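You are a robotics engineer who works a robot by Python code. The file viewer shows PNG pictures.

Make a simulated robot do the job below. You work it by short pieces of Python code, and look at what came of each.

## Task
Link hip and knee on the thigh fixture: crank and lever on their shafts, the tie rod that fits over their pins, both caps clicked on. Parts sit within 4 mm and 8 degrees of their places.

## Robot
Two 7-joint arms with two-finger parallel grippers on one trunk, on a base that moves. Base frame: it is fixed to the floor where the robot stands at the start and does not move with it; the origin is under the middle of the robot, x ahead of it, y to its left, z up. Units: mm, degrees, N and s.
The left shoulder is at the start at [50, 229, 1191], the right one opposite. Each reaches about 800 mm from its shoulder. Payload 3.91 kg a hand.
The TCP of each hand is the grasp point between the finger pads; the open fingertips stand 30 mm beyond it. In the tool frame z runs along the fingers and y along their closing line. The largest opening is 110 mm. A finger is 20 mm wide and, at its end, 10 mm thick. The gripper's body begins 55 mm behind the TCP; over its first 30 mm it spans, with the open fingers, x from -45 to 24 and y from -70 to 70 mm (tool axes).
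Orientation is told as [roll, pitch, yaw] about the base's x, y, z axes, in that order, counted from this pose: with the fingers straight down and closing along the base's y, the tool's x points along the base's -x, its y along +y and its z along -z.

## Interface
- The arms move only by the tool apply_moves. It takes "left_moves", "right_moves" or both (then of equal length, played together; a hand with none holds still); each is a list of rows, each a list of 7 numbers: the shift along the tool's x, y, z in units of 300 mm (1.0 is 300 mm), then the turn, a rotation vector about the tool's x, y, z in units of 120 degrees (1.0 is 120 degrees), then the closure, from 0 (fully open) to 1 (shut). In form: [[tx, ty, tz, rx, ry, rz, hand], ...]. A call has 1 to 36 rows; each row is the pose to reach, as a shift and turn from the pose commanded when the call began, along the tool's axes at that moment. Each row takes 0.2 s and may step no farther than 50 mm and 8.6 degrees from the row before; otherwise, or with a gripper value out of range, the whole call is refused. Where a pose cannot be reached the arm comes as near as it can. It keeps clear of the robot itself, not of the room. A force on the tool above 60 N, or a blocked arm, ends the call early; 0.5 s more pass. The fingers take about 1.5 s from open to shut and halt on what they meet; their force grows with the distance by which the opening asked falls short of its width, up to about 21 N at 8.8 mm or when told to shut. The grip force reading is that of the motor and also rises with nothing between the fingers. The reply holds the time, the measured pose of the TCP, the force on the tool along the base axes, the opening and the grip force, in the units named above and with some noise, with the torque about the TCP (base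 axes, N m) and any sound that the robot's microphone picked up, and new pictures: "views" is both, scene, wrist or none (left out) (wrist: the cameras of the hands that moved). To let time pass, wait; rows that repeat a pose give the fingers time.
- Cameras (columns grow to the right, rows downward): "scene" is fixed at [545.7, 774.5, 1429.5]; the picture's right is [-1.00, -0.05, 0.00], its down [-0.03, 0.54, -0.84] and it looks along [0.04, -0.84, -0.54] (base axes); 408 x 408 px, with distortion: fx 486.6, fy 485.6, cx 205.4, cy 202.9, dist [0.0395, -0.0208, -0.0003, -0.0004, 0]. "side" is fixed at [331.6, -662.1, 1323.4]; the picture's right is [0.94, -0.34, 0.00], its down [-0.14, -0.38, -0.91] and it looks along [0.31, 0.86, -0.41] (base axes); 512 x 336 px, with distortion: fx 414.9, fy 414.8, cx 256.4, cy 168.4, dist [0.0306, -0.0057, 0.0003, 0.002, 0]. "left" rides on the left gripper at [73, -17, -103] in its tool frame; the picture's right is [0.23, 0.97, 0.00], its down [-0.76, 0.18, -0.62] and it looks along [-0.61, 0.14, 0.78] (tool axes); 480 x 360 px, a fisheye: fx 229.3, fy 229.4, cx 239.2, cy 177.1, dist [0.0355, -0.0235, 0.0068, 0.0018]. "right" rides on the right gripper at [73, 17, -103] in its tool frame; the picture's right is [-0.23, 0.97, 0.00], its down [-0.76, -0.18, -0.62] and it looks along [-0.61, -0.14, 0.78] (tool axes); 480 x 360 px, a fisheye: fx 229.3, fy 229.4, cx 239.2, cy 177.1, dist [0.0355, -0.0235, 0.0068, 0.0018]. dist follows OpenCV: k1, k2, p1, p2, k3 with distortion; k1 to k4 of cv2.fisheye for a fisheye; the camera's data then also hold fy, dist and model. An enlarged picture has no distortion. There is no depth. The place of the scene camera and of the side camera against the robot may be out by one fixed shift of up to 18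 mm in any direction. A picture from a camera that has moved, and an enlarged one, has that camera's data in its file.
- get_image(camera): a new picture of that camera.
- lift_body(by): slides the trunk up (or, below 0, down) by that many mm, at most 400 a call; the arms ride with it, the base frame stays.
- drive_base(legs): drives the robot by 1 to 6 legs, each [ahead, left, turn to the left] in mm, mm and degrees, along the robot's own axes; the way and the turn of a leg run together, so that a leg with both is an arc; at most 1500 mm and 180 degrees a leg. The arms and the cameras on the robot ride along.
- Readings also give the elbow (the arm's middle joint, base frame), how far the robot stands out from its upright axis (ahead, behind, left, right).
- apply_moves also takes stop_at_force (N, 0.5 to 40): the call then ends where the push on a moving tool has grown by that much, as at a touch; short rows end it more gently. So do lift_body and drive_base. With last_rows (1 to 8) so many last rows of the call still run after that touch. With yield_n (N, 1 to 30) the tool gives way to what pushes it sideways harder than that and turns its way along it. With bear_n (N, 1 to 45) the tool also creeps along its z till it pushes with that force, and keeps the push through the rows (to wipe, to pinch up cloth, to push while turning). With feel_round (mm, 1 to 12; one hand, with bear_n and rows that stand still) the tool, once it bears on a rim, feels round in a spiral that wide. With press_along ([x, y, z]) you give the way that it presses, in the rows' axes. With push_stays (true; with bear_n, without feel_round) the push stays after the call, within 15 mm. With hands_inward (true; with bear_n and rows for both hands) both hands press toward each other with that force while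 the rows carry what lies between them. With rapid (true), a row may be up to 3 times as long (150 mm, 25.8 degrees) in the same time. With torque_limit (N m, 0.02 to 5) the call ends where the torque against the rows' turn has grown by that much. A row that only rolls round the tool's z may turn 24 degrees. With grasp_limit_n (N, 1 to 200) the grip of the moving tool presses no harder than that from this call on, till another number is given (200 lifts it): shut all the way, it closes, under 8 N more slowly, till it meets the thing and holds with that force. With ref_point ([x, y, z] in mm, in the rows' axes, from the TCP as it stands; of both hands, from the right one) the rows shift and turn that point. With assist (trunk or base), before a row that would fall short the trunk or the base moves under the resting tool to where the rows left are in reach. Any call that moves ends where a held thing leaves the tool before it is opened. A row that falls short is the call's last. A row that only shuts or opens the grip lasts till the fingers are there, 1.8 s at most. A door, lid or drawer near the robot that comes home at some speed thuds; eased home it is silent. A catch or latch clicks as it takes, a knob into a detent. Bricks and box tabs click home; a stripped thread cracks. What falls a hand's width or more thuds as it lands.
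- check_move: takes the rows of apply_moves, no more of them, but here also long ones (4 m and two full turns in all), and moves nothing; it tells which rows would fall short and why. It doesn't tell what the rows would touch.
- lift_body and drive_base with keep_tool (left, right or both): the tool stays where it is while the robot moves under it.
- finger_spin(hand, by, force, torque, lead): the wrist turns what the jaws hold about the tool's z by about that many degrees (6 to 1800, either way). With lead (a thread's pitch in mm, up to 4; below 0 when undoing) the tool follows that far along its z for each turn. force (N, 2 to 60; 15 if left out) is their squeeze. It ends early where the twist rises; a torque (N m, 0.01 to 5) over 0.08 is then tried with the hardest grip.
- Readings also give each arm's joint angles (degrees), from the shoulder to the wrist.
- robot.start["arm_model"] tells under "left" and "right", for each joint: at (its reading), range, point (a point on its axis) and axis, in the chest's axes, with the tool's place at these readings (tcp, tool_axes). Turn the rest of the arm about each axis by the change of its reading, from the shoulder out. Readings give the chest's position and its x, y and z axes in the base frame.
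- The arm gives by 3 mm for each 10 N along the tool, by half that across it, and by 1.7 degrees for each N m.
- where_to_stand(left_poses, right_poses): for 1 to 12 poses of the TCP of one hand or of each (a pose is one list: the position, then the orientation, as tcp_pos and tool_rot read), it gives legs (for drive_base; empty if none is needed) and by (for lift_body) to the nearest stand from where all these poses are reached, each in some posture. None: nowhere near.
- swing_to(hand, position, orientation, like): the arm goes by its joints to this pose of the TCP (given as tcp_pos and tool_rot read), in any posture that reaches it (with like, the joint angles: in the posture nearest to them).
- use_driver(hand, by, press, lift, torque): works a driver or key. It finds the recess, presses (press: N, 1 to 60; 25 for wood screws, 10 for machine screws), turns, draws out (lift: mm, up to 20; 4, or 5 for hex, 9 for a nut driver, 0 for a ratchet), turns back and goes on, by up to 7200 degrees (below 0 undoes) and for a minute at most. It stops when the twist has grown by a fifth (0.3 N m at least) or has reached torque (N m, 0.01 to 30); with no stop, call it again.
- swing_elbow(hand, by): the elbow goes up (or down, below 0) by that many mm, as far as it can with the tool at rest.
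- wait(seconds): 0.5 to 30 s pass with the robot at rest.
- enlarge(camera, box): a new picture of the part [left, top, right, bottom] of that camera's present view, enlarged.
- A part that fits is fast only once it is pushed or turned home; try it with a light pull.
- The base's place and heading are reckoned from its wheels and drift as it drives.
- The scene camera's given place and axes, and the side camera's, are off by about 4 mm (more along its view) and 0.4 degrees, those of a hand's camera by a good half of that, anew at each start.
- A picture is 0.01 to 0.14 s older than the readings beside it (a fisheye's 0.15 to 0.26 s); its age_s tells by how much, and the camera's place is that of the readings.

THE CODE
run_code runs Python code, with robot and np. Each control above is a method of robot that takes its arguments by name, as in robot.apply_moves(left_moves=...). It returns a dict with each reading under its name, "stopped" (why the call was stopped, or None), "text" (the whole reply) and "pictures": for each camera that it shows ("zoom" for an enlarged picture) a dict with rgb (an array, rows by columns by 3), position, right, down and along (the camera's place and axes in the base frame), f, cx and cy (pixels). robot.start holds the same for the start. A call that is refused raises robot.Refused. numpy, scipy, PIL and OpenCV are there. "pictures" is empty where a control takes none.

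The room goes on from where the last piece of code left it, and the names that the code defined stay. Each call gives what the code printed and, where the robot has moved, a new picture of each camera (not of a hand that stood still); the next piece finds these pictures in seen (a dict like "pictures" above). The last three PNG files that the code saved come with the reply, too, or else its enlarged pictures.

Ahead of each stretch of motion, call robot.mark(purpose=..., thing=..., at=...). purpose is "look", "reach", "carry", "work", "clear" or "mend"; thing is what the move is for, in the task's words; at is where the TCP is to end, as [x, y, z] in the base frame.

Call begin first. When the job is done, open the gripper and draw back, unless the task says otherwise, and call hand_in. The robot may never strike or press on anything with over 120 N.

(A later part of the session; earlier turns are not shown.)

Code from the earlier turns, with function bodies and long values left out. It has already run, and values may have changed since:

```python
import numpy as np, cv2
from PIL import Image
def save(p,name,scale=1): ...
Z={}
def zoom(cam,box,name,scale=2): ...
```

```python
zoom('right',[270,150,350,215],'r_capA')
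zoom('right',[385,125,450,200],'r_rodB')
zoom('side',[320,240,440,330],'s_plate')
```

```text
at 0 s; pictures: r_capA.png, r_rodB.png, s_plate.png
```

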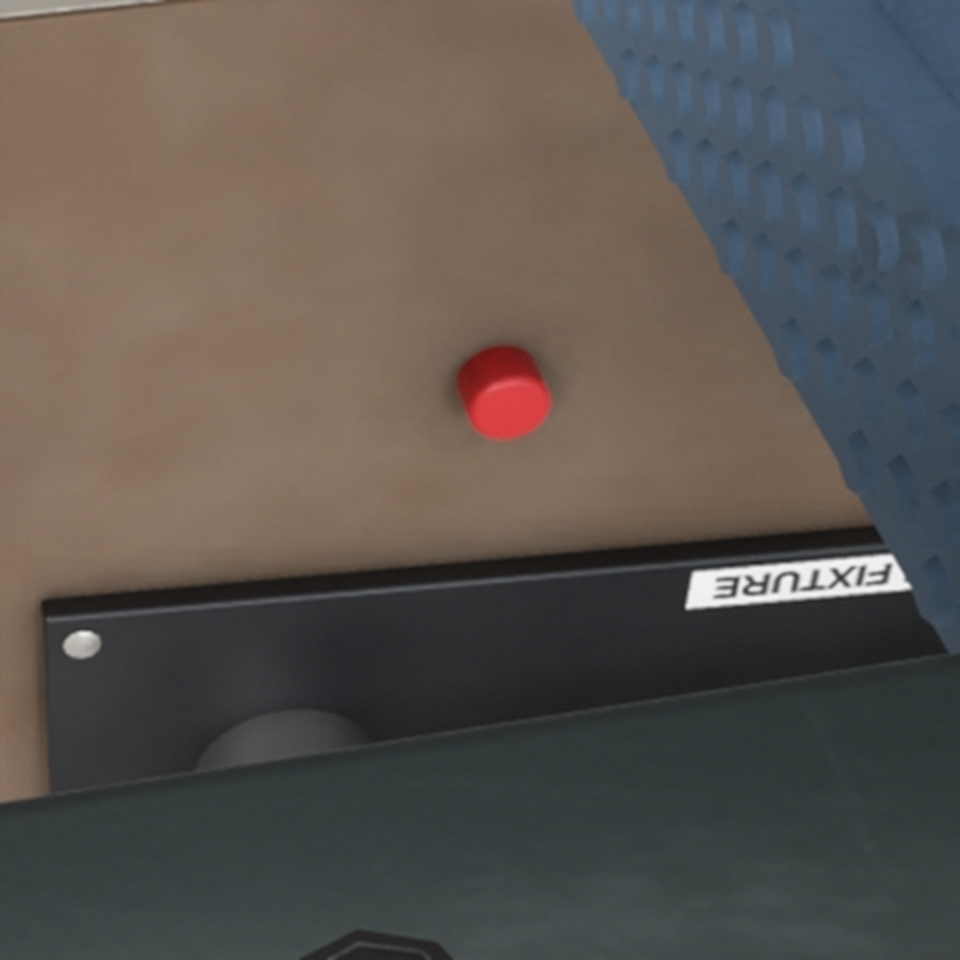

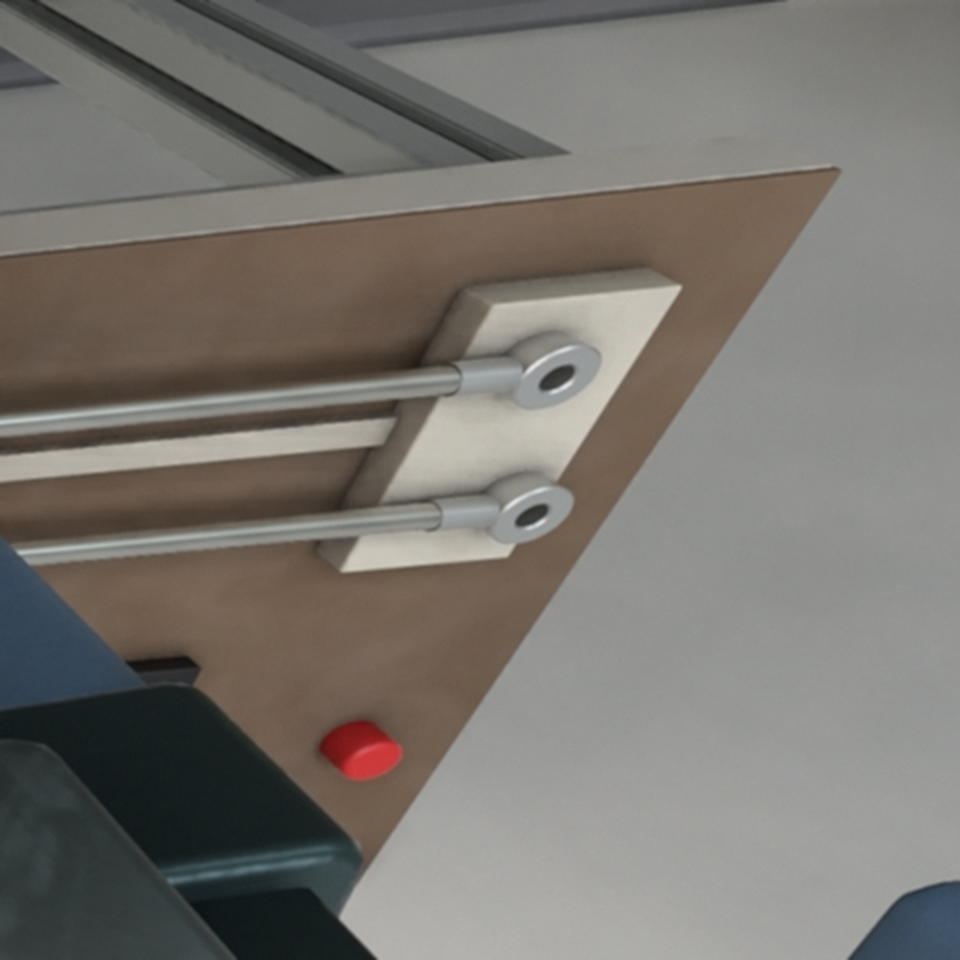

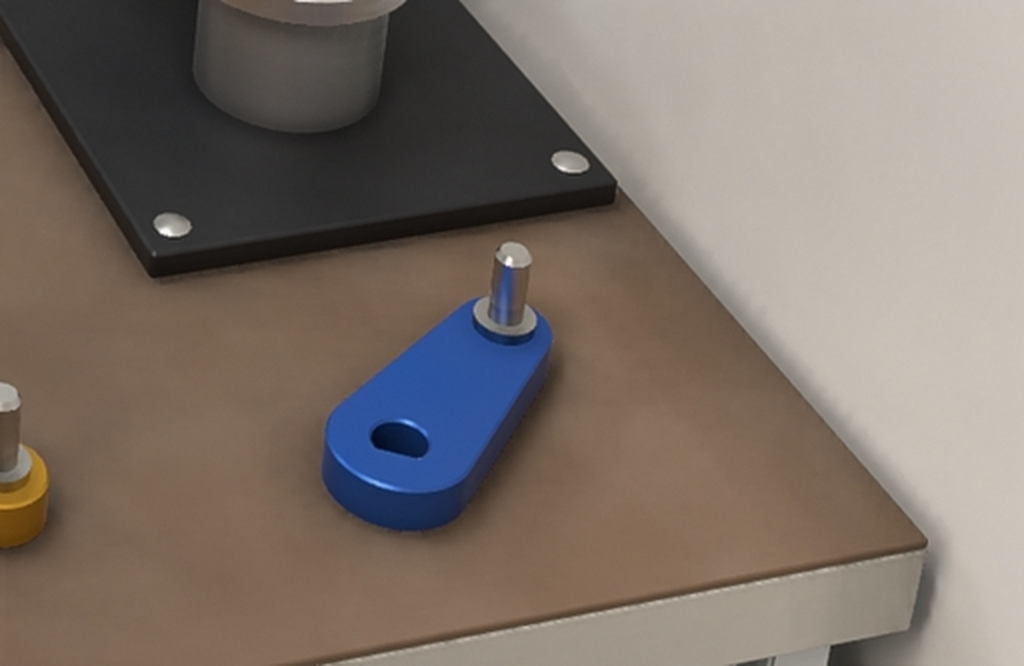

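```python
from scipy.optimize import least_squares
from scipy.spatial.transform import Rotation as Rot
np.set_printoptions(precision=2,suppress=True,linewidth=150)
OBS={
'ypin':[('s_yel',741,263),('c_yel',284,219),('l_yel',424,645),('l_blue',275,72),('r_yel',375,491)],
'bpin':[('s_blue',660,88),('c_knee',387,215),('l_blue',531,640),('s_plate',513,252)],
'yhole':[('s_yel',279,366),('c_yel',518,396),('l_yel',539,453),('r_yel',450,234)],
'bhole':[('s_blue',433,462),('c_knee',647,252),('l_blue',415,417),('r_yel',364,730)],
'hip':[('s_hip',514,206),('c_hip',405,312),('l_hip',463,574)],
'knee':[('s_knee',541,196),('c_knee',234,335)],
'capA':[('c_rodA',330,148),('s_rodA',791,493),('l_rodA',217,497),('r_capA',509,410)],
'capB':[('c_capB',318,519),('s_hip',133,210),('l_rodB',337,845),('r_rodB',373,759)],
'LA':[('c_rodA',282,438),('s_rodA',592,168),('l_rodA',616,606)],
'SA':[('c_rodA',598,548),('s_rodA',278,151),('l_rodA',736,418)],
'LB':[('c_rodB',234,420),('s_rodB',608,222),('l_rodB',517,485),('r_rodB',532,515)],
'SB':[('c_rodB',607,360),('s_rodB',357,288),('l_rodB',552,253),('r_rodB',557,377)],
'rivK':[('c_knee',636,520),('l_blue',819,461),('r_yel',739,632),('r_capA',82,644),('s_plate',172,224)],
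'rivH':[('c_capB',703,192),('s_hip',42,456),('l_rodB',78,624),('l_hip',929,179)],
'tNR':[('l_yel',117,52),('r_yel',36,18)],
'tFR':[('c_knee',175,157),('l_blue',366,694),('s_plate',927,542)],
'tNL':[('s_rodB',69,274),('l_rodB',951,103),('r_rodB',841,168)],
'bB1':[('c_rodB',715,602),('s_rodB',223,285),('l_rodB',733,187),('r_rodB',682,286)],
'bB2':[('c_rodB',50,519),('s_rodB',721,234),('l_rodB',511,562),('r_rodB',508,557)],
'bB3':[('c_rodB',142,245),('s_rodB',781,344),('l_rodB',300,498),('r_rodB',342,572)],
'bA1':[('c_rodA',762,486),('s_rodA',196,313),('l_rodA',612,256)],
'bA2':[('c_rodA',141,427),('s_rodA',749,239),('l_rodA',560,665)],
'bA3':[('c_rodA',70,637),('s_rodA',670,96),('l_rodA',777,730)],
'sc1':[('c_hip',533,207),('s_hip',451,449),('l_hip',202,424)],
'sc2':[('c_hip',362,219),('s_hip',612,451),('l_hip',210,526)],
'sc3':[('c_hip',749,456),('s_hip',218,290),('l_hip',542,295)],
}
CAMN={'s':'side','c':'scene','l':'left','r':'right'}
def basecam(z):
    return np.array(z['position'],float), np.array([z['right'],z['down'],z['along']],float)
def ortho(M):
    u,s,vt=np.linalg.svd(M); return u@vt
CORR={c:np.zeros(6) for c in 'sclr'}   # in camera axes: shift mm, rot deg
def camof(name,corr=None):
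    z=Z[name]; c=(corr or CORR)[name[0]]
    p,M=basecam(z); M=ortho(M)
    return p+M.T@c[:3], Rot.from_rotvec(np.radians(c[3:])).as_matrix()@M, z
def proj(name,P,corr=None,scale=2):
    p,M,z=camof(name,corr); q=(np.atleast_2d(P)-p)@M.T
    uv=np.c_[z['f']*q[:,0]/q[:,2]+z['cx'],z['f']*q[:,1]/q[:,2]+z['cy']]
    return (uv+0.5)*scale-0.5
def ray(name,u,v,corr=None,scale=2):
    p,M,z=camof(name,corr); u=(u+.5)/scale-.5; v=(v+.5)/scale-.5
    d=M.T@np.array([(u-z['cx'])/z['f'],(v-z['cy'])/z['f'],1]); return p,d/np.linalg.norm(d)
def tri(obs,corr=None):
    A=np.zeros((3,3));b=np.zeros(3)
    for o in obs:
        p,d=ray(*o,corr=corr);Q=np.eye(3)-np.outer(d,d);A+=Q;b+=Q@p
    return np.linalg.solve(A,b)
def onz(name,u,v,zz):
    p,d=ray(name,u,v); return p+d*(zz-p[2])/d[2]
names=list(OBS)
def resid(x):
    corr={c:x[6*i:6*i+6] for i,c in enumerate('sclr')}; sh=x[24:27]
    P=x[27:].reshape(-1,3); r=[]
    for n,Pn in zip(names,P):
        for o in OBS[n]:
            r+=list((proj(o[0],Pn,corr)[0]-o[1:])/1.5)
    for c,nm in zip('sc',['s_yel','c_yel']):
        M=basecam(Z[nm])[1]
        r+=list((corr[c][:3]-M@sh)/[3,3,5])+list(corr[c][3:]/0.3)
    for c in 'lr': r+=list(corr[c][:3]/1.6)+list(corr[c][3:]/0.18)
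    r+=list(sh/9)
    d=dict(zip(names,P))
    for grp in [['tNR','tFR','tNL'],['LA','SA','LB','SB'],['capA','capB'],['rivK','rivH'],['ypin','bpin'],['bB1','bB2','bB3','bA1','bA2','bA3']]:
        zz=np.array([d[g][2] for g in grp]); r+=list((zz-zz.mean())/0.4)
    return np.array(r)
x0=np.r_[np.zeros(27),np.concatenate([tri(OBS[n]) for n in names])]
s=least_squares(resid,x0,loss='soft_l1')
x=s.x
CORR={c:x[6*i:6*i+6] for i,c in enumerate('sclr')}; print(CORR,x[24:27])
PT=dict(zip(names,x[27:].reshape(-1,3)))
for n in names: print(n,PT[n],[np.round(proj(o[0],PT[n])[0]-o[1:],1).tolist() for o in OBS[n]])
print('L',np.linalg.norm(PT['LA']-PT['LB']),'S',np.linalg.norm(PT['SA']-PT['SB']),'HK',np.linalg.norm(PT['hip']-PT['knee']))
print(np.linalg.norm((PT['ypin']-PT['yhole'])[:2]),np.linalg.norm((PT['bpin']-PT['bhole'])[:2]))
```

```text
{'s': array([ 1.09, -9.77, -1.11,  0.07,  0.11, -0.02]), 'c': array([  0.77, -11.34,  -6.37,   0.12,  -0.39,  -0.2 ]), 'l': array([ 0.49, -0.17,  1.33, -0.03, -0.31, -0.1 ]), 'r': array([-0.68,  0.23, -0.77,  0.08, -0.01, -0.04])} [ 0.25 -0.43 11.09]
ypin [ 589.36 -197.18  885.86] [[-0.2, 0.3], [-0.2, -0.2], [0.2, -0.1], [-0.3, 0.3], [0.5, -0.1]]
bpin [ 720.17 -193.42  885.73] [[-1.2, 0.7], [-0.5, 0.4], [-1.2, 1.6], [0.7, -0.8]]
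yhole [ 546.07 -172.77  864.41] [[0.5, -0.4], [1.9, -0.3], [1.1, 0.8], [-1.3, -0.5]]
bhole [ 676.69 -218.05  864.73] [[-0.0, -0.5], [-1.1, 0.4], [-0.6, -0.5], [-0.5, -1.0]]
hip [755.95 172.27 924.16] [[-3.9, -0.1], [-2.0, 0.0], [-1.4, -0.4]]
knee [727.53 -86.63 924.34] [[-0.8, 0.5], [-1.4, -0.8]]
capA [615.45 -30.12 864.96] [[-0.4, -0.3], [-0.6, 0.9], [-1.8, 2.6], [2.3, -1.4]]
capB [756.64 312.3  865.02] [[-0.4, -0.3], [-0.4, 0.8], [0.2, -0.7], [0.6, 2.8]]
LA [616.01  56.46 874.32] [[-0.1, 0.4], [-0.5, 0.1], [-0.7, 0.6]]
SA [568.49  79.81 874.18] [[0.6, 0.2], [0.2, -0.2], [-0.4, 0.6]]
LB [644.49 313.9  874.27] [[0.1, -0.2], [0.2, 0.9], [0.4, -0.1], [0.5, 0.8]]
SB [592.97 301.51 874.3 ] [[0.8, 0.1], [0.4, 0.9], [0.0, 0.4], [0.6, 1.1]]
rivK [ 669.19 -131.32  861.38] [[0.4, -0.1], [0.7, -0.7], [-0.3, 0.0], [0.7, 0.8], [0.6, 0.5]]
rivH [709.8  237.65 861.12] [[0.3, 0.0], [-0.1, -0.0], [0.6, 1.1], [-0.6, -0.2]]
tNR [ 488.   -240.23  852.47] [[1.0, -1.3], [-0.4, 1.4]]
tFR [ 774.93 -272.38  852.43] [[0.4, -0.0], [0.4, -0.7], [0.9, -0.6]]
tNL [555.42 372.66 852.37] [[-1.7, -0.0], [0.1, 0.9], [-0.7, 0.4]]
bB1 [576.13 333.66 864.09] [[-0.7, 0.1], [0.3, -1.6], [-0.2, -1.7], [-0.2, -1.0]]
bB2 [669.71 323.6  864.1 ] [[-0.6, -0.1], [-0.4, -0.3], [-0.4, -0.3], [0.1, -1.0]]
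bB3 [664.27 274.55 864.03] [[-0.1, -0.1], [-0.3, -0.6], [0.2, 0.3], [-1.1, -0.8]]
bA1 [545.21  51.94 863.94] [[-0.1, 0.3], [0.4, -0.9], [-0.4, -0.9]]
bA2 [638.67  41.8  864.23] [[-0.1, -0.0], [0.0, 0.3], [0.3, -0.2]]
bA3 [644.12  90.73 864.15] [[-0.3, 0.7], [-0.1, -0.6], [-1.4, -0.5]]
sc1 [750.98 128.24 905.44] [[1.6, -0.3], [156.7, -0.1], [2.2, -0.2]]
sc2 [773.74 131.17 904.8 ] [[1.0, 1.0], [129.2, -29.9], [-0.1, -1.6]]
sc3 [712.16 177.37 906.1 ] [[1.0, -1.0], [0.4, 56.4], [6.4, 2.9]]
L 259.01162220916655 S 223.05301902519145 HK 260.4584782294728
49.70229517695856 49.97475097218554
at 0 s; pictures: none, as the robot has not moved
```

```python
OBS['sc1'][1]=('s_hip',612,451);OBS['sc2'][1]=('s_hip',741,418);OBS['sc3'][1]=('s_hip',224,354)
s=least_squares(resid,x,loss='soft_l1'); x=s.x
CORR={c:x[6*i:6*i+6] for i,c in enumerate('sclr')}; print(CORR,x[24:27])
PT=dict(zip(names,x[27:].reshape(-1,3)))
for n in names: print(n,PT[n],[np.round(proj(o[0],PT[n])[0]-o[1:],1).tolist() for o in OBS[n]])
def rect(name,c,zz,half,ppm,grid=None):
    # top-down: right=+x, up=+y
    n=int(2*half*ppm); g=(np.arange(n)+.5)/ppm-half
    X,Y=np.meshgrid(c[0]+g,c[1]-g)
    uv=proj(name,np.c_[X.ravel(),Y.ravel(),np.full(X.size,zz)],scale=1).astype(np.float32)
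    im=cv2.remap(Z[name]['rgb'],uv[:,0].reshape(n,n),uv[:,1].reshape(n,n),cv2.INTER_CUBIC)
    im=np.ascontiguousarray(im)
    cv2.drawMarker(im,(n//2,n//2),(255,0,255),cv2.MARKER_CROSS,10,1)
    cv2.putText(im,name,(4,14),0,0.5,(0,255,0),1)
    return im
zoom('side',[293,163,317,181],'s_hip2');zoom('scene',[76,258,104,286],'c_hip2');zoom('left',[196,187,222,213],'l_hip2')
zoom('side',[340,216,364,234],'s_knee2');zoom('scene',[121,177,145,201],'c_knee2')
im=np.vstack([np.hstack([rect(n,PT['hip'],PT['hip'][2],12.5,16) for n in ['s_hip2','c_hip2','l_hip2']]),np.hstack([rect(n,PT['knee'],PT['knee'][2],12.5,16) for n in ['s_knee2','c_knee2','c_knee']])])
save(im,'a.png')
im=np.vstack([np.hstack([rect(n,PT['yhole'],864.5,12.5,12) for n in ['s_yel','c_yel','l_yel','r_yel']]),np.hstack([rect(n,PT['bhole'],864.5,12.5,12) for n in ['s_blue','c_knee','l_blue','r_yel']])])
save(im,'b.png')
im=np.hstack([rect('s_yel',(PT['yhole']+PT['ypin'])/2,864.5,50,6),rect('s_blue',(PT['bhole']+PT['bpin'])/2,864.5,50,6)])
save(im,'c.png')
```

```text
{'s': array([ 1.15, -9.81, -0.58,  0.06,  0.11, -0.02]), 'c': array([  0.3 , -12.04,  -7.6 ,   0.17,  -0.41,  -0.17]), 'l': array([ 0.38, -0.23,  1.1 ,  0.01, -0.35, -0.11]), 'r': array([-0.52,  0.24, -0.67,  0.08, -0.03, -0.04])} [ 0.52 -0.2  11.44]
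ypin [ 589.42 -196.84  885.9 ] [[-0.2, 0.3], [-0.4, -0.0], [0.1, -0.1], [-0.4, 0.3], [0.5, -0.1]]
bpin [ 720.25 -193.04  885.74] [[-1.0, 0.6], [-0.2, 0.5], [-1.0, 1.6], [0.8, -0.8]]
yhole [ 546.14 -172.44  864.47] [[0.4, -0.4], [1.5, -0.3], [1.0, 0.8], [-1.3, -0.4]]
bhole [ 676.75 -217.67  864.74] [[0.1, -0.6], [-1.0, 0.5], [-0.6, -0.6], [-0.4, -1.0]]
hip [756.23 172.55 924.16] [[-2.5, -0.2], [-1.6, 0.1], [-1.4, -0.4]]
knee [727.62 -86.29 924.35] [[-0.5, 0.3], [-0.8, -0.5]]
capA [615.52 -29.81 865.  ] [[-0.4, -0.3], [-0.5, 1.0], [-1.6, 2.6], [2.2, -1.4]]
capB [756.87 312.8  865.02] [[0.0, -0.1], [0.2, 0.4], [0.3, -0.9], [0.7, 2.9]]
LA [616.09  56.74 874.36] [[0.0, 0.3], [-0.4, 0.2], [-0.5, 0.7]]
SA [568.55  80.06 874.23] [[0.5, 0.1], [0.1, -0.1], [-0.2, 0.7]]
LB [644.65 314.32 874.28] [[0.3, -0.2], [0.4, 0.7], [0.4, -0.1], [0.5, 0.9]]
SB [593.07 301.9  874.32] [[0.9, 0.1], [0.4, 0.9], [0.1, 0.5], [0.5, 1.1]]
rivK [ 669.27 -130.97  861.4 ] [[0.5, -0.1], [0.8, -0.7], [-0.4, 0.0], [0.7, 0.8], [0.7, 0.5]]
rivH [709.97 238.05 861.12] [[0.7, -0.0], [0.4, -0.2], [0.8, 0.9], [-0.4, -0.3]]
tNR [ 488.14 -239.9   852.42] [[0.9, -1.3], [-0.4, 1.4]]
tFR [ 775.03 -271.95  852.39] [[0.5, -0.0], [0.5, -0.7], [1.0, -0.6]]
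tNL [555.53 373.14 852.34] [[-1.9, 0.1], [0.0, 1.1], [-0.6, 0.3]]
bB1 [576.23 334.08 864.09] [[-0.8, 0.0], [0.2, -1.6], [-0.3, -1.6], [-0.2, -1.1]]
bB2 [669.89 324.05 864.1 ] [[-0.4, -0.0], [-0.1, -0.4], [-0.4, -0.3], [0.0, -0.9]]
bB3 [664.44 274.96 864.03] [[0.1, -0.0], [0.0, -0.8], [0.3, 0.3], [-1.2, -0.8]]
bA1 [545.25  52.2  864.  ] [[-0.3, 0.2], [0.2, -0.7], [-0.3, -0.9]]
bA2 [638.76  42.1  864.26] [[0.0, -0.1], [0.2, 0.3], [0.5, -0.2]]
bA3 [644.22  91.05 864.18] [[-0.1, 0.7], [0.0, -0.5], [-1.1, -0.5]]
sc1 [751.58 128.2  905.16] [[0.1, -0.3], [0.2, 0.2], [0.4, -0.1]]
sc2 [773.98 131.68 905.17] [[0.8, -0.2], [0.9, 0.1], [0.9, 0.2]]
sc3 [712.79 176.75 905.16] [[0.2, -0.3], [0.3, 0.3], [0.6, 0.1]]
at 0 s; pictures: a.png, b.png, c.png
```

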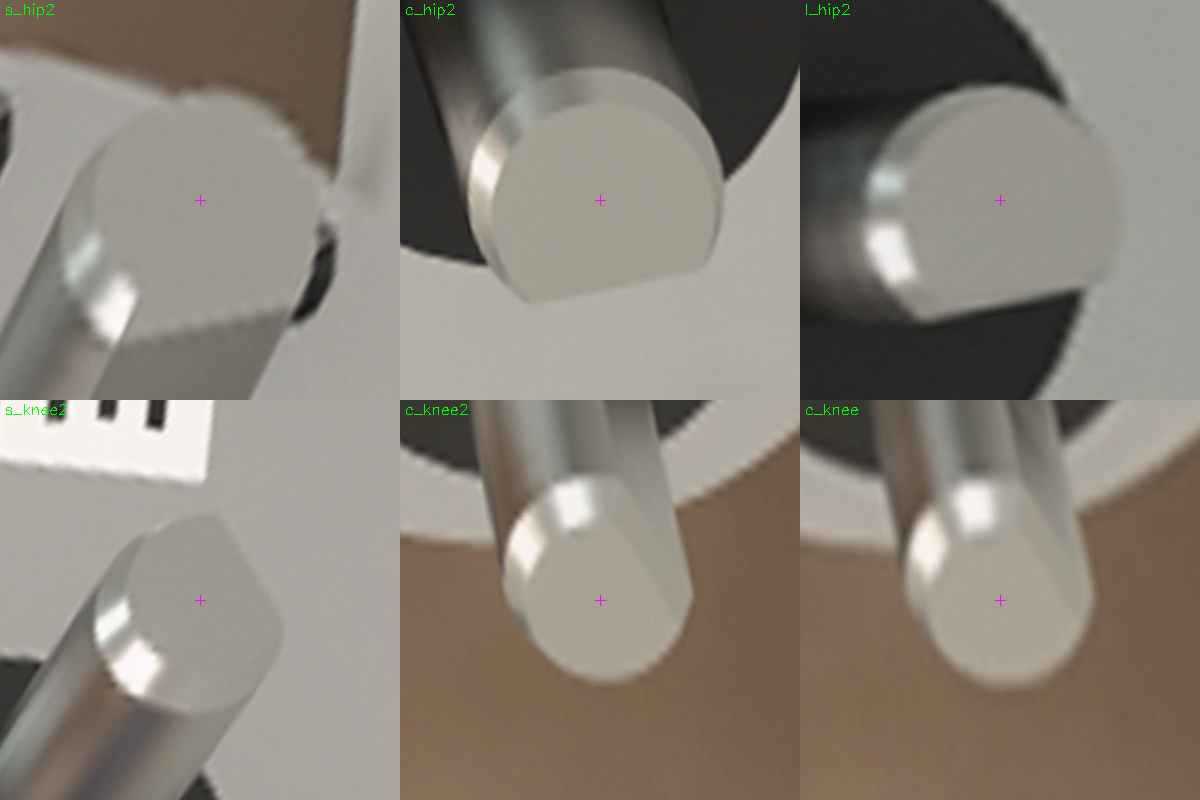

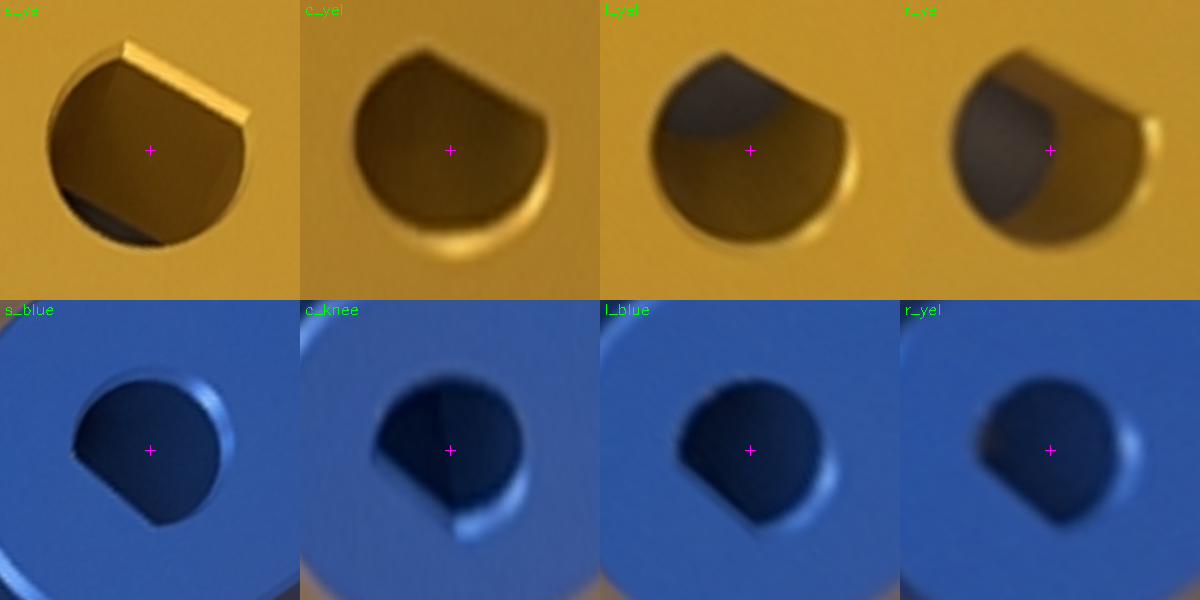

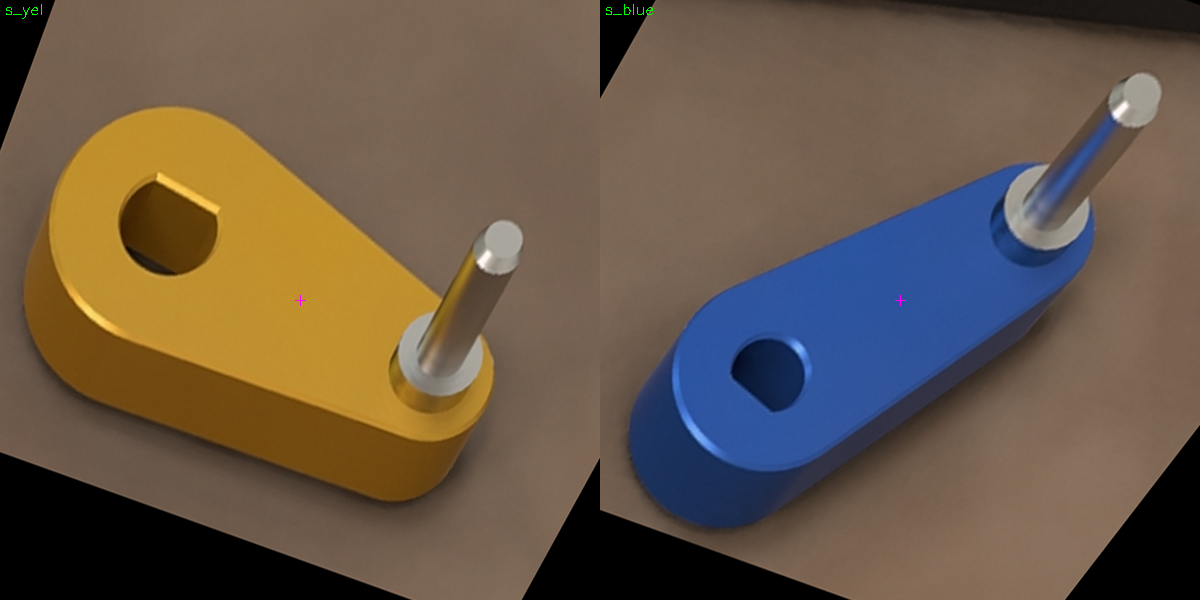

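```python
zoom('right',[130,0,400,170],'r_floor')
zoom('left',[100,0,420,190],'l_floor')
zoom('scene',[190,0,380,190],'c_hand')
```

```text
at 0 s; pictures: r_floor.png, l_floor.png, c_hand.png
```

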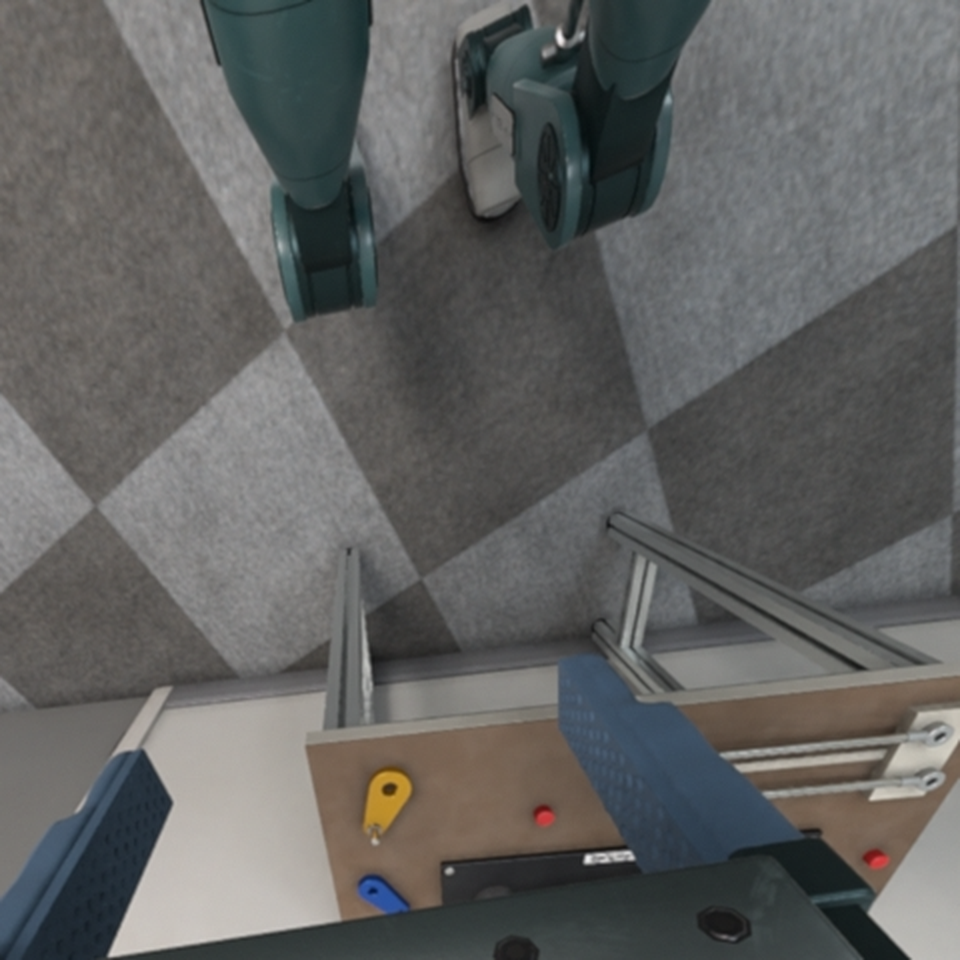

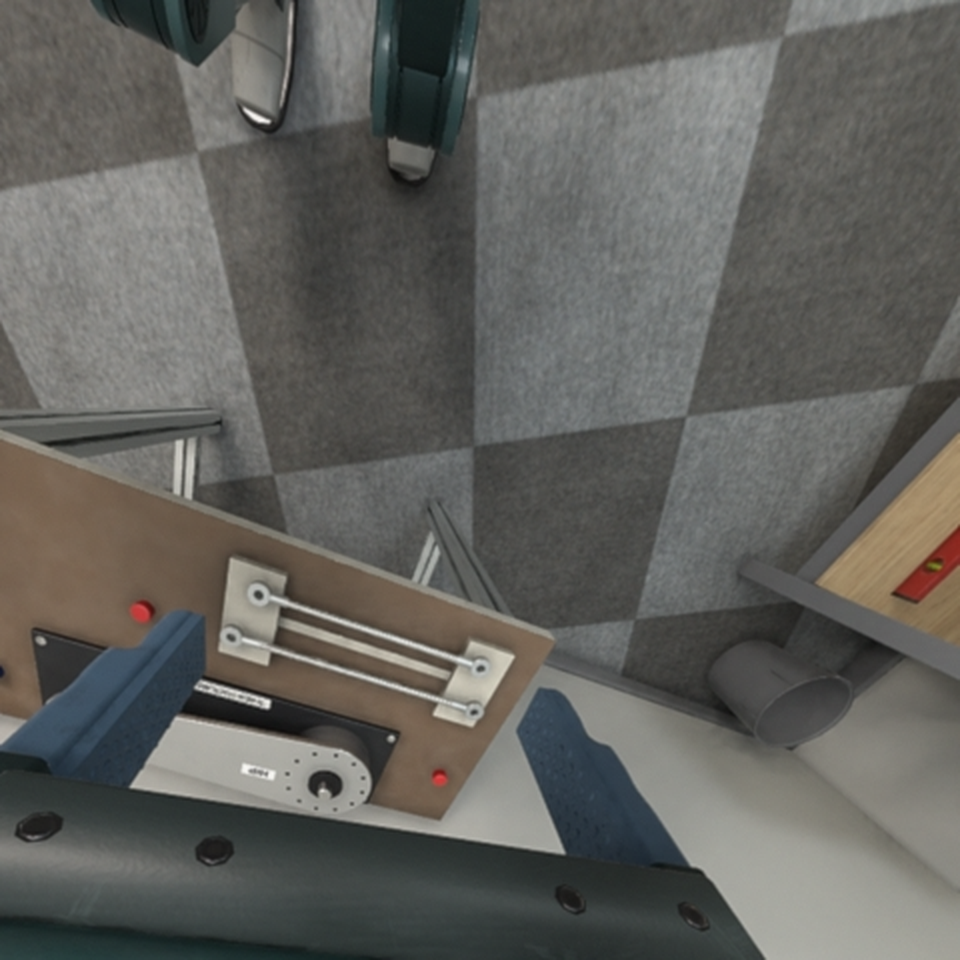

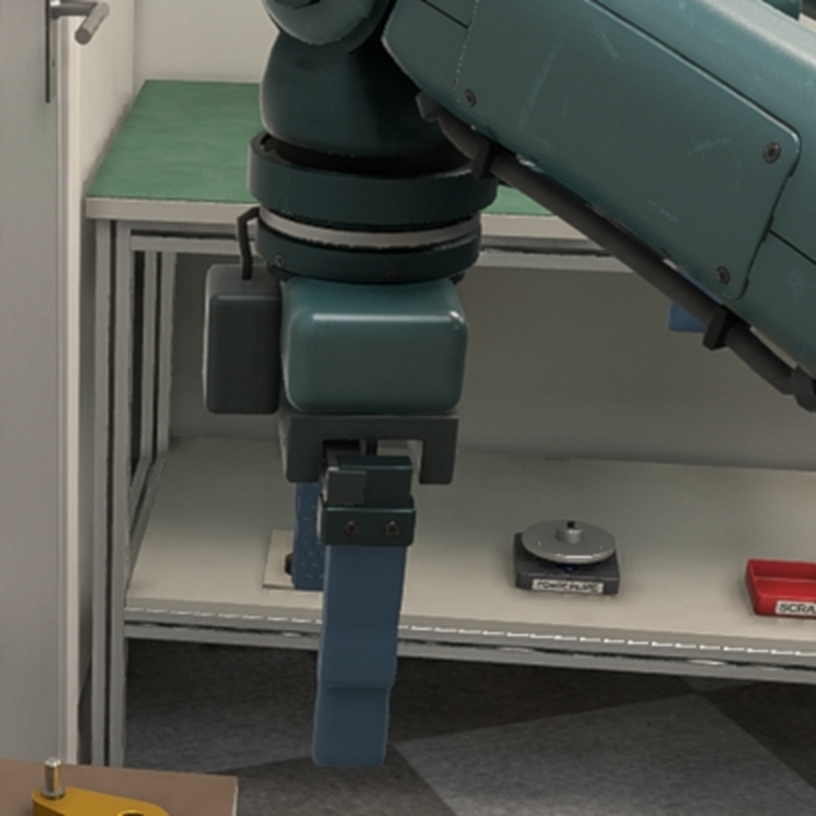

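```python
zoom('side',[20,0,280,175],'s_hand')
zoom('scene',[208,208,408,408],'c_base')
zoom('side',[130,100,330,336],'s_legs')
Lp=[[546,-172,884,0,0,150.6],[546,-172,1000,0,0,150.6],[756,172,941,0,0,11.3],[756,172,1000,0,0,11.3],[630,185,890,0,0,83.7],[693,33,950,0,0,83.7],[757,313,884,0,0,0],[707,162,965,0,0,0]]
Rp=[[677,-218,884,0,0,-150.5],[728,-86,941,0,0,11.3],[728,-86,1000,0,0,11.3],[615,-30,884,0,0,0],[679,-96,965,0,0,0]]
print(robot.where_to_stand(left_poses=Lp,right_poses=Rp))
```

```text
{'stopped': None, 'text': 'legs: [[300.0, 150.0, 0.0], [0.0, 0.0, -30.0]]\nby: 0.0', 'legs': [[300.0, 150.0, 0.0], [0.0, 0.0, -30.0]], 'by': 0.0, 'pictures': {}}
at 0 s; pictures: scene, side, s_hand.png, c_base.png, s_legs.png
```

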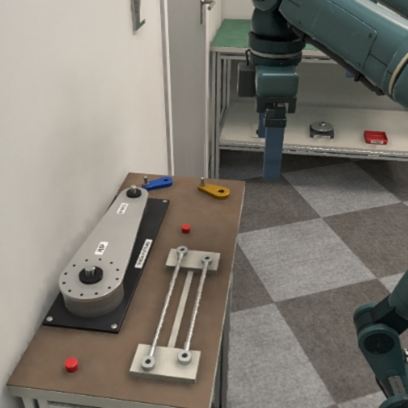

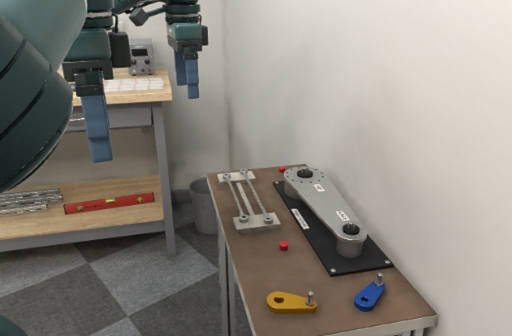

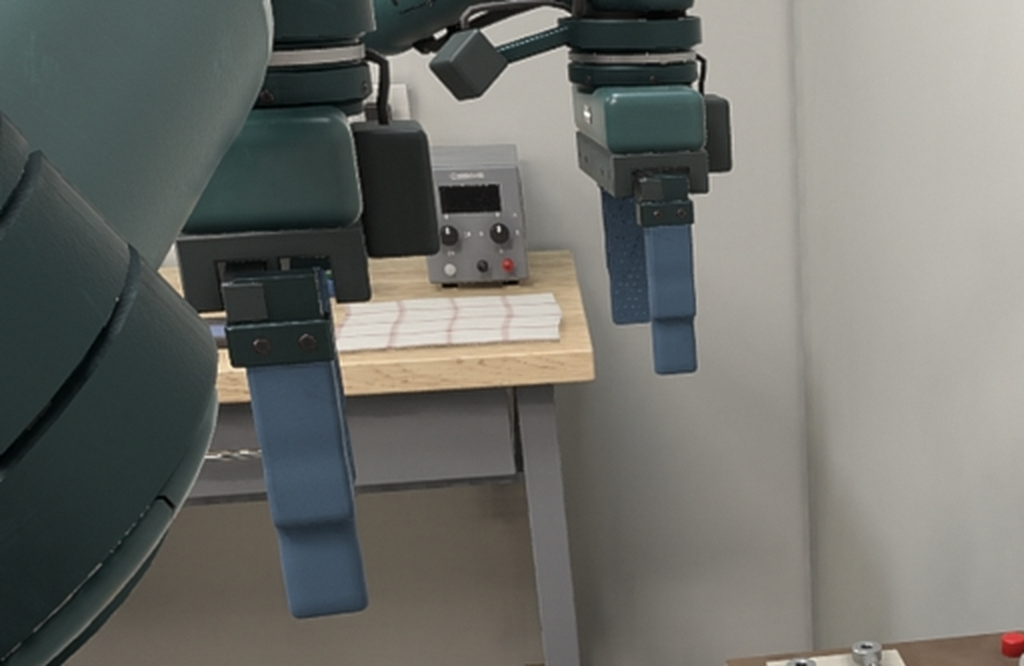

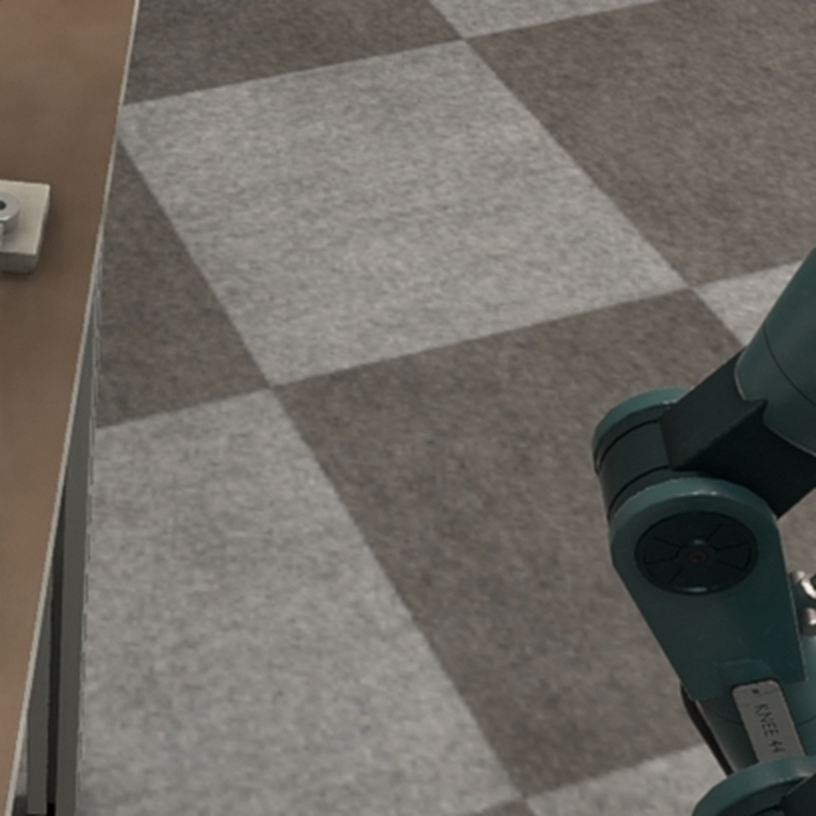

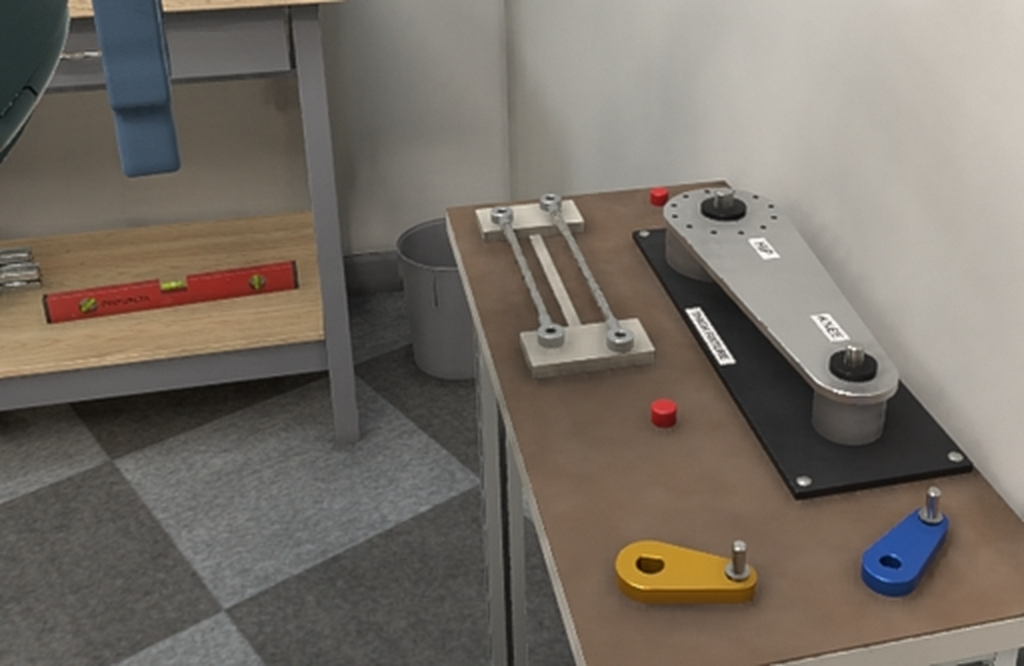

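```python
e=PT['tNL']-PT['tNR']; e/=np.linalg.norm(e); nW=np.array([e[1],-e[0],0]); print('table dir',np.degrees(np.arctan2(e[1],e[0])))
for n in ['tNR','tFR','hip','knee','bhole','capB']: print(n,PT[n]@nW)
for nm,u,v in [('r_floor',175,686),('r_floor',450,652),('r_floor',900,601),('l_floor',650,684),('r_floor',348,548),('r_floor',612,515),('r_floor',490,218),('l_floor',410,184),('l_floor',265,131)]:
    p=onz(nm,u,v,0); print(nm,p,p@nW)
print('right knee',tri([('r_floor',335,312),('c_base',598,470)]))
AM=robot.start['arm_model']
def fk(h,q,full=False):
    m=AM[h]; R=np.eye(3); t=np.zeros(3); pts=[]
    for i in range(7):
        a=np.array(m['axis'][i]);a=a/np.linalg.norm(a);p=np.array(m['point'][i])
        pts.append(R@p+t)
        Ri=Rot.from_rotvec(a*np.radians(q[i]-m['at'][i])).as_matrix()
        t=R@(p-Ri@p)+t; R=R@Ri
    out=(R@np.array(m['tcp'])+t, R@ortho(np.array(m['tool_axes']).T))
    return out+(pts,) if full else out
R0=np.diag([-1.,1,-1])
def RM(rpy): return Rot.from_euler('xyz',rpy,degrees=True).as_matrix()@R0
def ik(h,p,rpy,chest,head,q0=None):
    Rc=Rot.from_euler('z',head,degrees=True).as_matrix()
    pl=Rc.T@(np.array(p)-chest); Rl=Rc.T@RM(rpy); rg=np.array(AM[h]['range'])
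    q0=np.array(AM[h]['at'] if q0 is None else q0,float)
    rg[6]=[-400,400]
    def f(q):
        a,R=fk(h,q); return np.r_[a-pl,200*Rot.from_matrix(R@Rl.T).as_rotvec(),0.01*(q-q0)[:6]]
    s=least_squares(f,np.clip(q0,rg[:,0]+1,rg[:,1]-1),bounds=(rg[:,0],rg[:,1]))
    return s.x,np.linalg.norm(s.fun[:6])
p=AM['left']['point'];print(np.linalg.norm(np.subtract(p[3],p[1])),np.linalg.norm(np.subtract(p[5],p[3])))
for q4 in [2,10,20,30,40,50,60]:
    q=list(AM['left']['at']);q[3]=q4;pts=fk('left',q,True)[2];print(q4,np.linalg.norm(pts[5]-pts[1]))
for ch,hd in [([250,0,1190],-6),([280,0,1190],-6)]:
    print(ch,hd)
    for h,L in [('left',Lp),('right',Rp)]:
        for P_ in L:
            q,er=ik(h,P_[:3],P_[3:],np.array(ch),hd); print(h,P_,q.round(0),round(er,1))
```

```text
table dir 83.72690158668036
tNR 511.4275601445652
tFR 800.1051972878847
hip 732.843832598088
knee 732.6892889068637
bhole 696.4860072051553
capB 718.1643570996059
r_floor [ 721.57 -715.29    0.  ] 795.4105245043088
r_floor [792.3  -31.18   0.  ] 790.9659426489011
r_floor [908.16 983.16   0.  ] 795.297918755665
l_floor [ 925.6  1198.84    0.  ] 789.0664621247198
r_floor [ 512.32 -216.      0.  ] 532.8571920970269
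r_floor [577.   334.17   0.  ] 537.0320868292239
r_floor [ 93.68 121.26   0.  ] 79.87270782733793
l_floor [ 94.19 135.04   0.  ] 78.8674979099155
l_floor [  96.46 -127.45    0.  ] 109.80414358164207
right knee [ 185.12 -144.22  483.68]
310.6484991111336 300.6100131399485
2 610.5512699683662
10 611.1146636725282
20 607.6342849581562
30 599.5307222615093
40 586.8657014695797
50 569.7356996893258
60 548.2712194651083
[250, 0, 1190] -6
left [546, -172, 884, 0, 0, 150.6] [  81.  -11. -103.   88.  -99.   79.   77.] 0.0
left [546, -172, 1000, 0, 0, 150.6] [ 93. -10. -93.  92. -87.  87.  78.] 0.0
left [756, 172, 941, 0, 0, 11.3] [  88.   46.  -98.   96.  -92.   81. -113.] 0.0
left [756, 172, 1000, 0, 0, 11.3] [  93.   47.  -95.   97.  -88.   88. -113.] 0.0
left [630, 185, 890, 0, 0, 83.7] [  82.   58. -104.  123. -105.   75.  -23.] 0.0
left [693, 33, 950, 0, 0, 83.7] [ 88.  28. -97. 101. -93.  83. -17.] 0.0
left [757, 313, 884, 0, 0, 0] [  83.   61. -101.   91.  -94.   73. -144.] 0.0
left [707, 162, 965, 0, 0, 0] [  90.   50.  -97.  108.  -92.   84. -115.] 0.0
right [677, -218, 884, 0, 0, -150.5] [  81.   41. -100.  101. -100.   76.   26.] 0.0
right [728, -86, 941, 0, 0, 11.3] [  88.   17.  -98.   84.  -91.   82. -130.] 0.0
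right [728, -86, 1000, 0, 0, 11.3] [  93.   18.  -94.   85.  -87.   87. -130.] 0.0
right [615, -30, 884, 0, 0, 0] [  81.   14. -102.  103. -102.   78.  -95.] 0.0
right [679, -96, 965, 0, 0, 0] [  90.   24.  -96.   99.  -91.   84. -111.] 0.0
[280, 0, 1190] -6
left [546, -172, 884, 0, 0, 150.6] [  80.  -12. -104.   92. -100.   79.   82.] 0.0
left [546, -172, 1000, 0, 0, 150.6] [ 94. -11. -93.  96. -87.  86.  83.] 0.0
left [756, 172, 941, 0, 0, 11.3] [  88.   49.  -98.  103.  -94.   81. -108.] 0.0
left [756, 172, 1000, 0, 0, 11.3] [  94.   50.  -95.  104.  -88.   88. -108.] 0.0
left [630, 185, 890, 0, 0, 83.7] [  82.   60. -105.  129. -107.   76.  -19.] 0.0
left [693, 33, 950, 0, 0, 83.7] [ 88.  29. -97. 108. -94.  83. -12.] 0.0
left [757, 313, 884, 0, 0, 0] [  83.   66. -103.   98.  -96.   72. -140.] 0.0
left [707, 162, 965, 0, 0, 0] [  90.   52.  -97.  115.  -93.   84. -111.] 0.0
right [677, -218, 884, 0, 0, -150.5] [  81.   45. -100.  108. -102.   77.   30.] 0.0
right [728, -86, 941, 0, 0, 11.3] [  87.   20.  -97.   92.  -93.   82. -125.] 0.0
right [728, -86, 1000, 0, 0, 11.3] [  93.   21.  -94.   94.  -87.   87. -124.] 0.0
right [615, -30, 884, 0, 0, 0] [  81.   15. -103.  109. -104.   79.  -90.] 0.0
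right [679, -96, 965, 0, 0, 0] [  89.   26.  -96.  106.  -92.   84. -105.] 0.0
at 0 s; pictures: none, as the robot has not moved
```

```python
def Rz(a): return Rot.from_euler('z',a,degrees=True).as_matrix()
def test_stand(h,poses,ch,hd):
    p0=np.array(robot.start[h+'_tcp_pos']); rows=[]; prev=np.r_[p0,0]
    for P_ in poses:
        pl=Rz(-hd)@(np.array(P_[:3],float)-[ch[0],ch[1],0]); cur=np.r_[pl,P_[3]-hd]
        n=1+int(abs(cur[3]-prev[3])/80)
        for k in range(1,n+1):
            c=prev+(cur-prev)*k/n
            rows.append(list(R0.T@(c[:3]-p0)/300)+[0,0,-c[3]/120,0.5])
        prev=cur
    return robot.check_move(**{h+'_moves':rows})['text']
LL=[[546,-172,960,150.6],[546,-172,884,150.6],[546,-172,980,150.6],[756,172,990,11.3],[756,172,941,11.3],[630,185,980,83.7],[630,185,890,83.7],[693,33,950,83.7],[757,313,884,0],[707,162,965,0]]
RR=[[677,-218,960,-150.5],[677,-218,884,-150.5],[640,-180,990,-90],[728,-86,990,11.3],[728,-86,941,11.3],[615,-30,884,0],[679,-96,965,0]]
for ch,hd in [([200,0],-6),([200,20],-14),([200,-30],-10)]:
    print(ch,hd); print(' L:',test_stand('left',LL,ch,hd)); print(' R:',test_stand('right',RR,ch,hd))
```

```text
[200, 0] -6
 L: left hand would fall short: row 2, 4 (row 2: the arm would meet the other arm; short by 12.0 mm and 5.0 degrees; another posture of the arm reaches the last pose; with assist the robot looks for a place from which the rows are in reach)
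 R: every row is in reach
[200, 20] -14
 L: every row is in reach
 R: every row is in reach
[200, -30] -10
 L: left hand would fall short: row 5 (row 5: the arm would meet the other arm; short by 23.0 mm and 0.0 degrees; another posture of the arm reaches the last pose; with assist the robot looks for a place from which the rows are in reach)
 R: every row is in reach
at 0 s; pictures: scene, side
```

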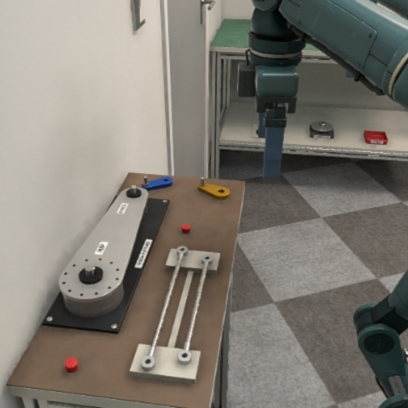

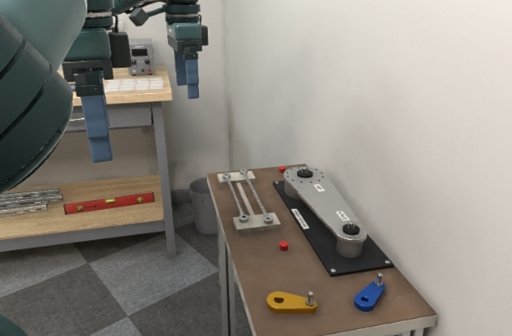

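```python
def fullpix(cam,P,pic=None):
    pic=pic or robot.get_image(camera=cam)['pictures'][cam]
    c=CORR[{v:k for k,v in CAMN.items()}[cam]]
    p,M=basecam(pic);M=ortho(M);p=p+M.T@c[:3];M=Rot.from_rotvec(np.radians(c[3:])).as_matrix()@M
    q=M@(np.array(P,float)-p); d=pic['dist']
    if pic['model']=='fisheye':
        r=np.hypot(q[0],q[1]);th=np.arctan2(r,q[2]);td=th*(1+d[0]*th**2+d[1]*th**4+d[2]*th**6+d[3]*th**8);xy=q[:2]/r*td
    else:
        xy=q[:2]/q[2];r2=xy@xy;xy=xy*(1+d[0]*r2+d[1]*r2*r2)
    return np.array([pic['f']*xy[0]+pic['cx'],pic['fy']*xy[1]+pic['cy']]),pic['rgb'].shape
def zoomat(name,P,w,scale=2):
    cam=CAMN[name[0]];uv,sh=fullpix(cam,P); h=w*(336/512 if cam=='side' else 1)
    l=np.clip(round(uv[0]-w/2),0,sh[1]-w);t=np.clip(round(uv[1]-h/2),0,sh[0]-round(h))
    return zoom(cam,[l,t,l+w,t+round(h)],name,scale)
def circ(c,r,a0=0,a1=360,n=60):
    a=np.radians(np.linspace(a0,a1,n)); return np.c_[c[0]+r*np.cos(a),c[1]+r*np.sin(a),np.full(n,c[2])]
def overlay(name,curves,scale=2,col=(0,255,0)):
    im=np.array(Image.fromarray(Z[name]['rgb']).resize((Z[name]['rgb'].shape[1]*scale,Z[name]['rgb'].shape[0]*scale),Image.LANCZOS))
    for C in curves:
        for u,v in proj(name,C,scale=scale):
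            if abs(u)<5000 and abs(v)<5000: cv2.circle(im,(int(round(u*16)),int(round(v*16))),16,col,-1,cv2.LINE_AA,4)
    return im
zoomat('s_hipb',[756,172,914],32);zoomat('c_hipb',[756,172,914],40);zoomat('l_hipb',[756,172,914],36)
zoomat('s_kneeb',[727.6,-86.3,914],36);zoomat('c_kneeb',[727.6,-86.3,914],30)
for n in ['LA','LB','capA','capB']:
    zoomat('s_'+n,PT[n]-[0,0,5],30);zoomat('c_'+n,PT[n]-[0,0,5],30);zoomat('l_'+n,PT[n]-[0,0,5],30)
def shaftmodel(c,rb,rs):
    return [circ([c[0],c[1],910.3],rb),circ([c[0],c[1],904.3],rb),circ([c[0],c[1],910.3],rs,n=30),circ([c[0],c[1],924.3],rs-1,n=30)]
def hcat(L):
    H=max(i.shape[0] for i in L); return np.hstack([np.pad(i,((0,H-i.shape[0]),(0,0),(0,0))) for i in L])
save(hcat([overlay(n,shaftmodel([756.3,172.1],22,8)) for n in ['s_hipb','c_hipb']]),'a.png')
save(hcat([overlay(n,shaftmodel([727.8,-86.2],16,6)) for n in ['s_kneeb','c_kneeb']]),'b.png')
def eyem(c): return [circ(c,11),circ(c,4.3,n=30),circ(c-[0,0,10],11)]
def capm(c): return [circ(c-[0,0,1],9.5),circ([c[0],c[1],852.4],9.5)]
save(np.vstack([hcat([overlay(k+'_'+n,f(PT[n]),1) for k in 'scl']) for n,f in [('LA',eyem),('LB',eyem),('capA',capm)]]),'c.png')
```

```text
at 0 s; pictures: a.png, b.png, c.png
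```

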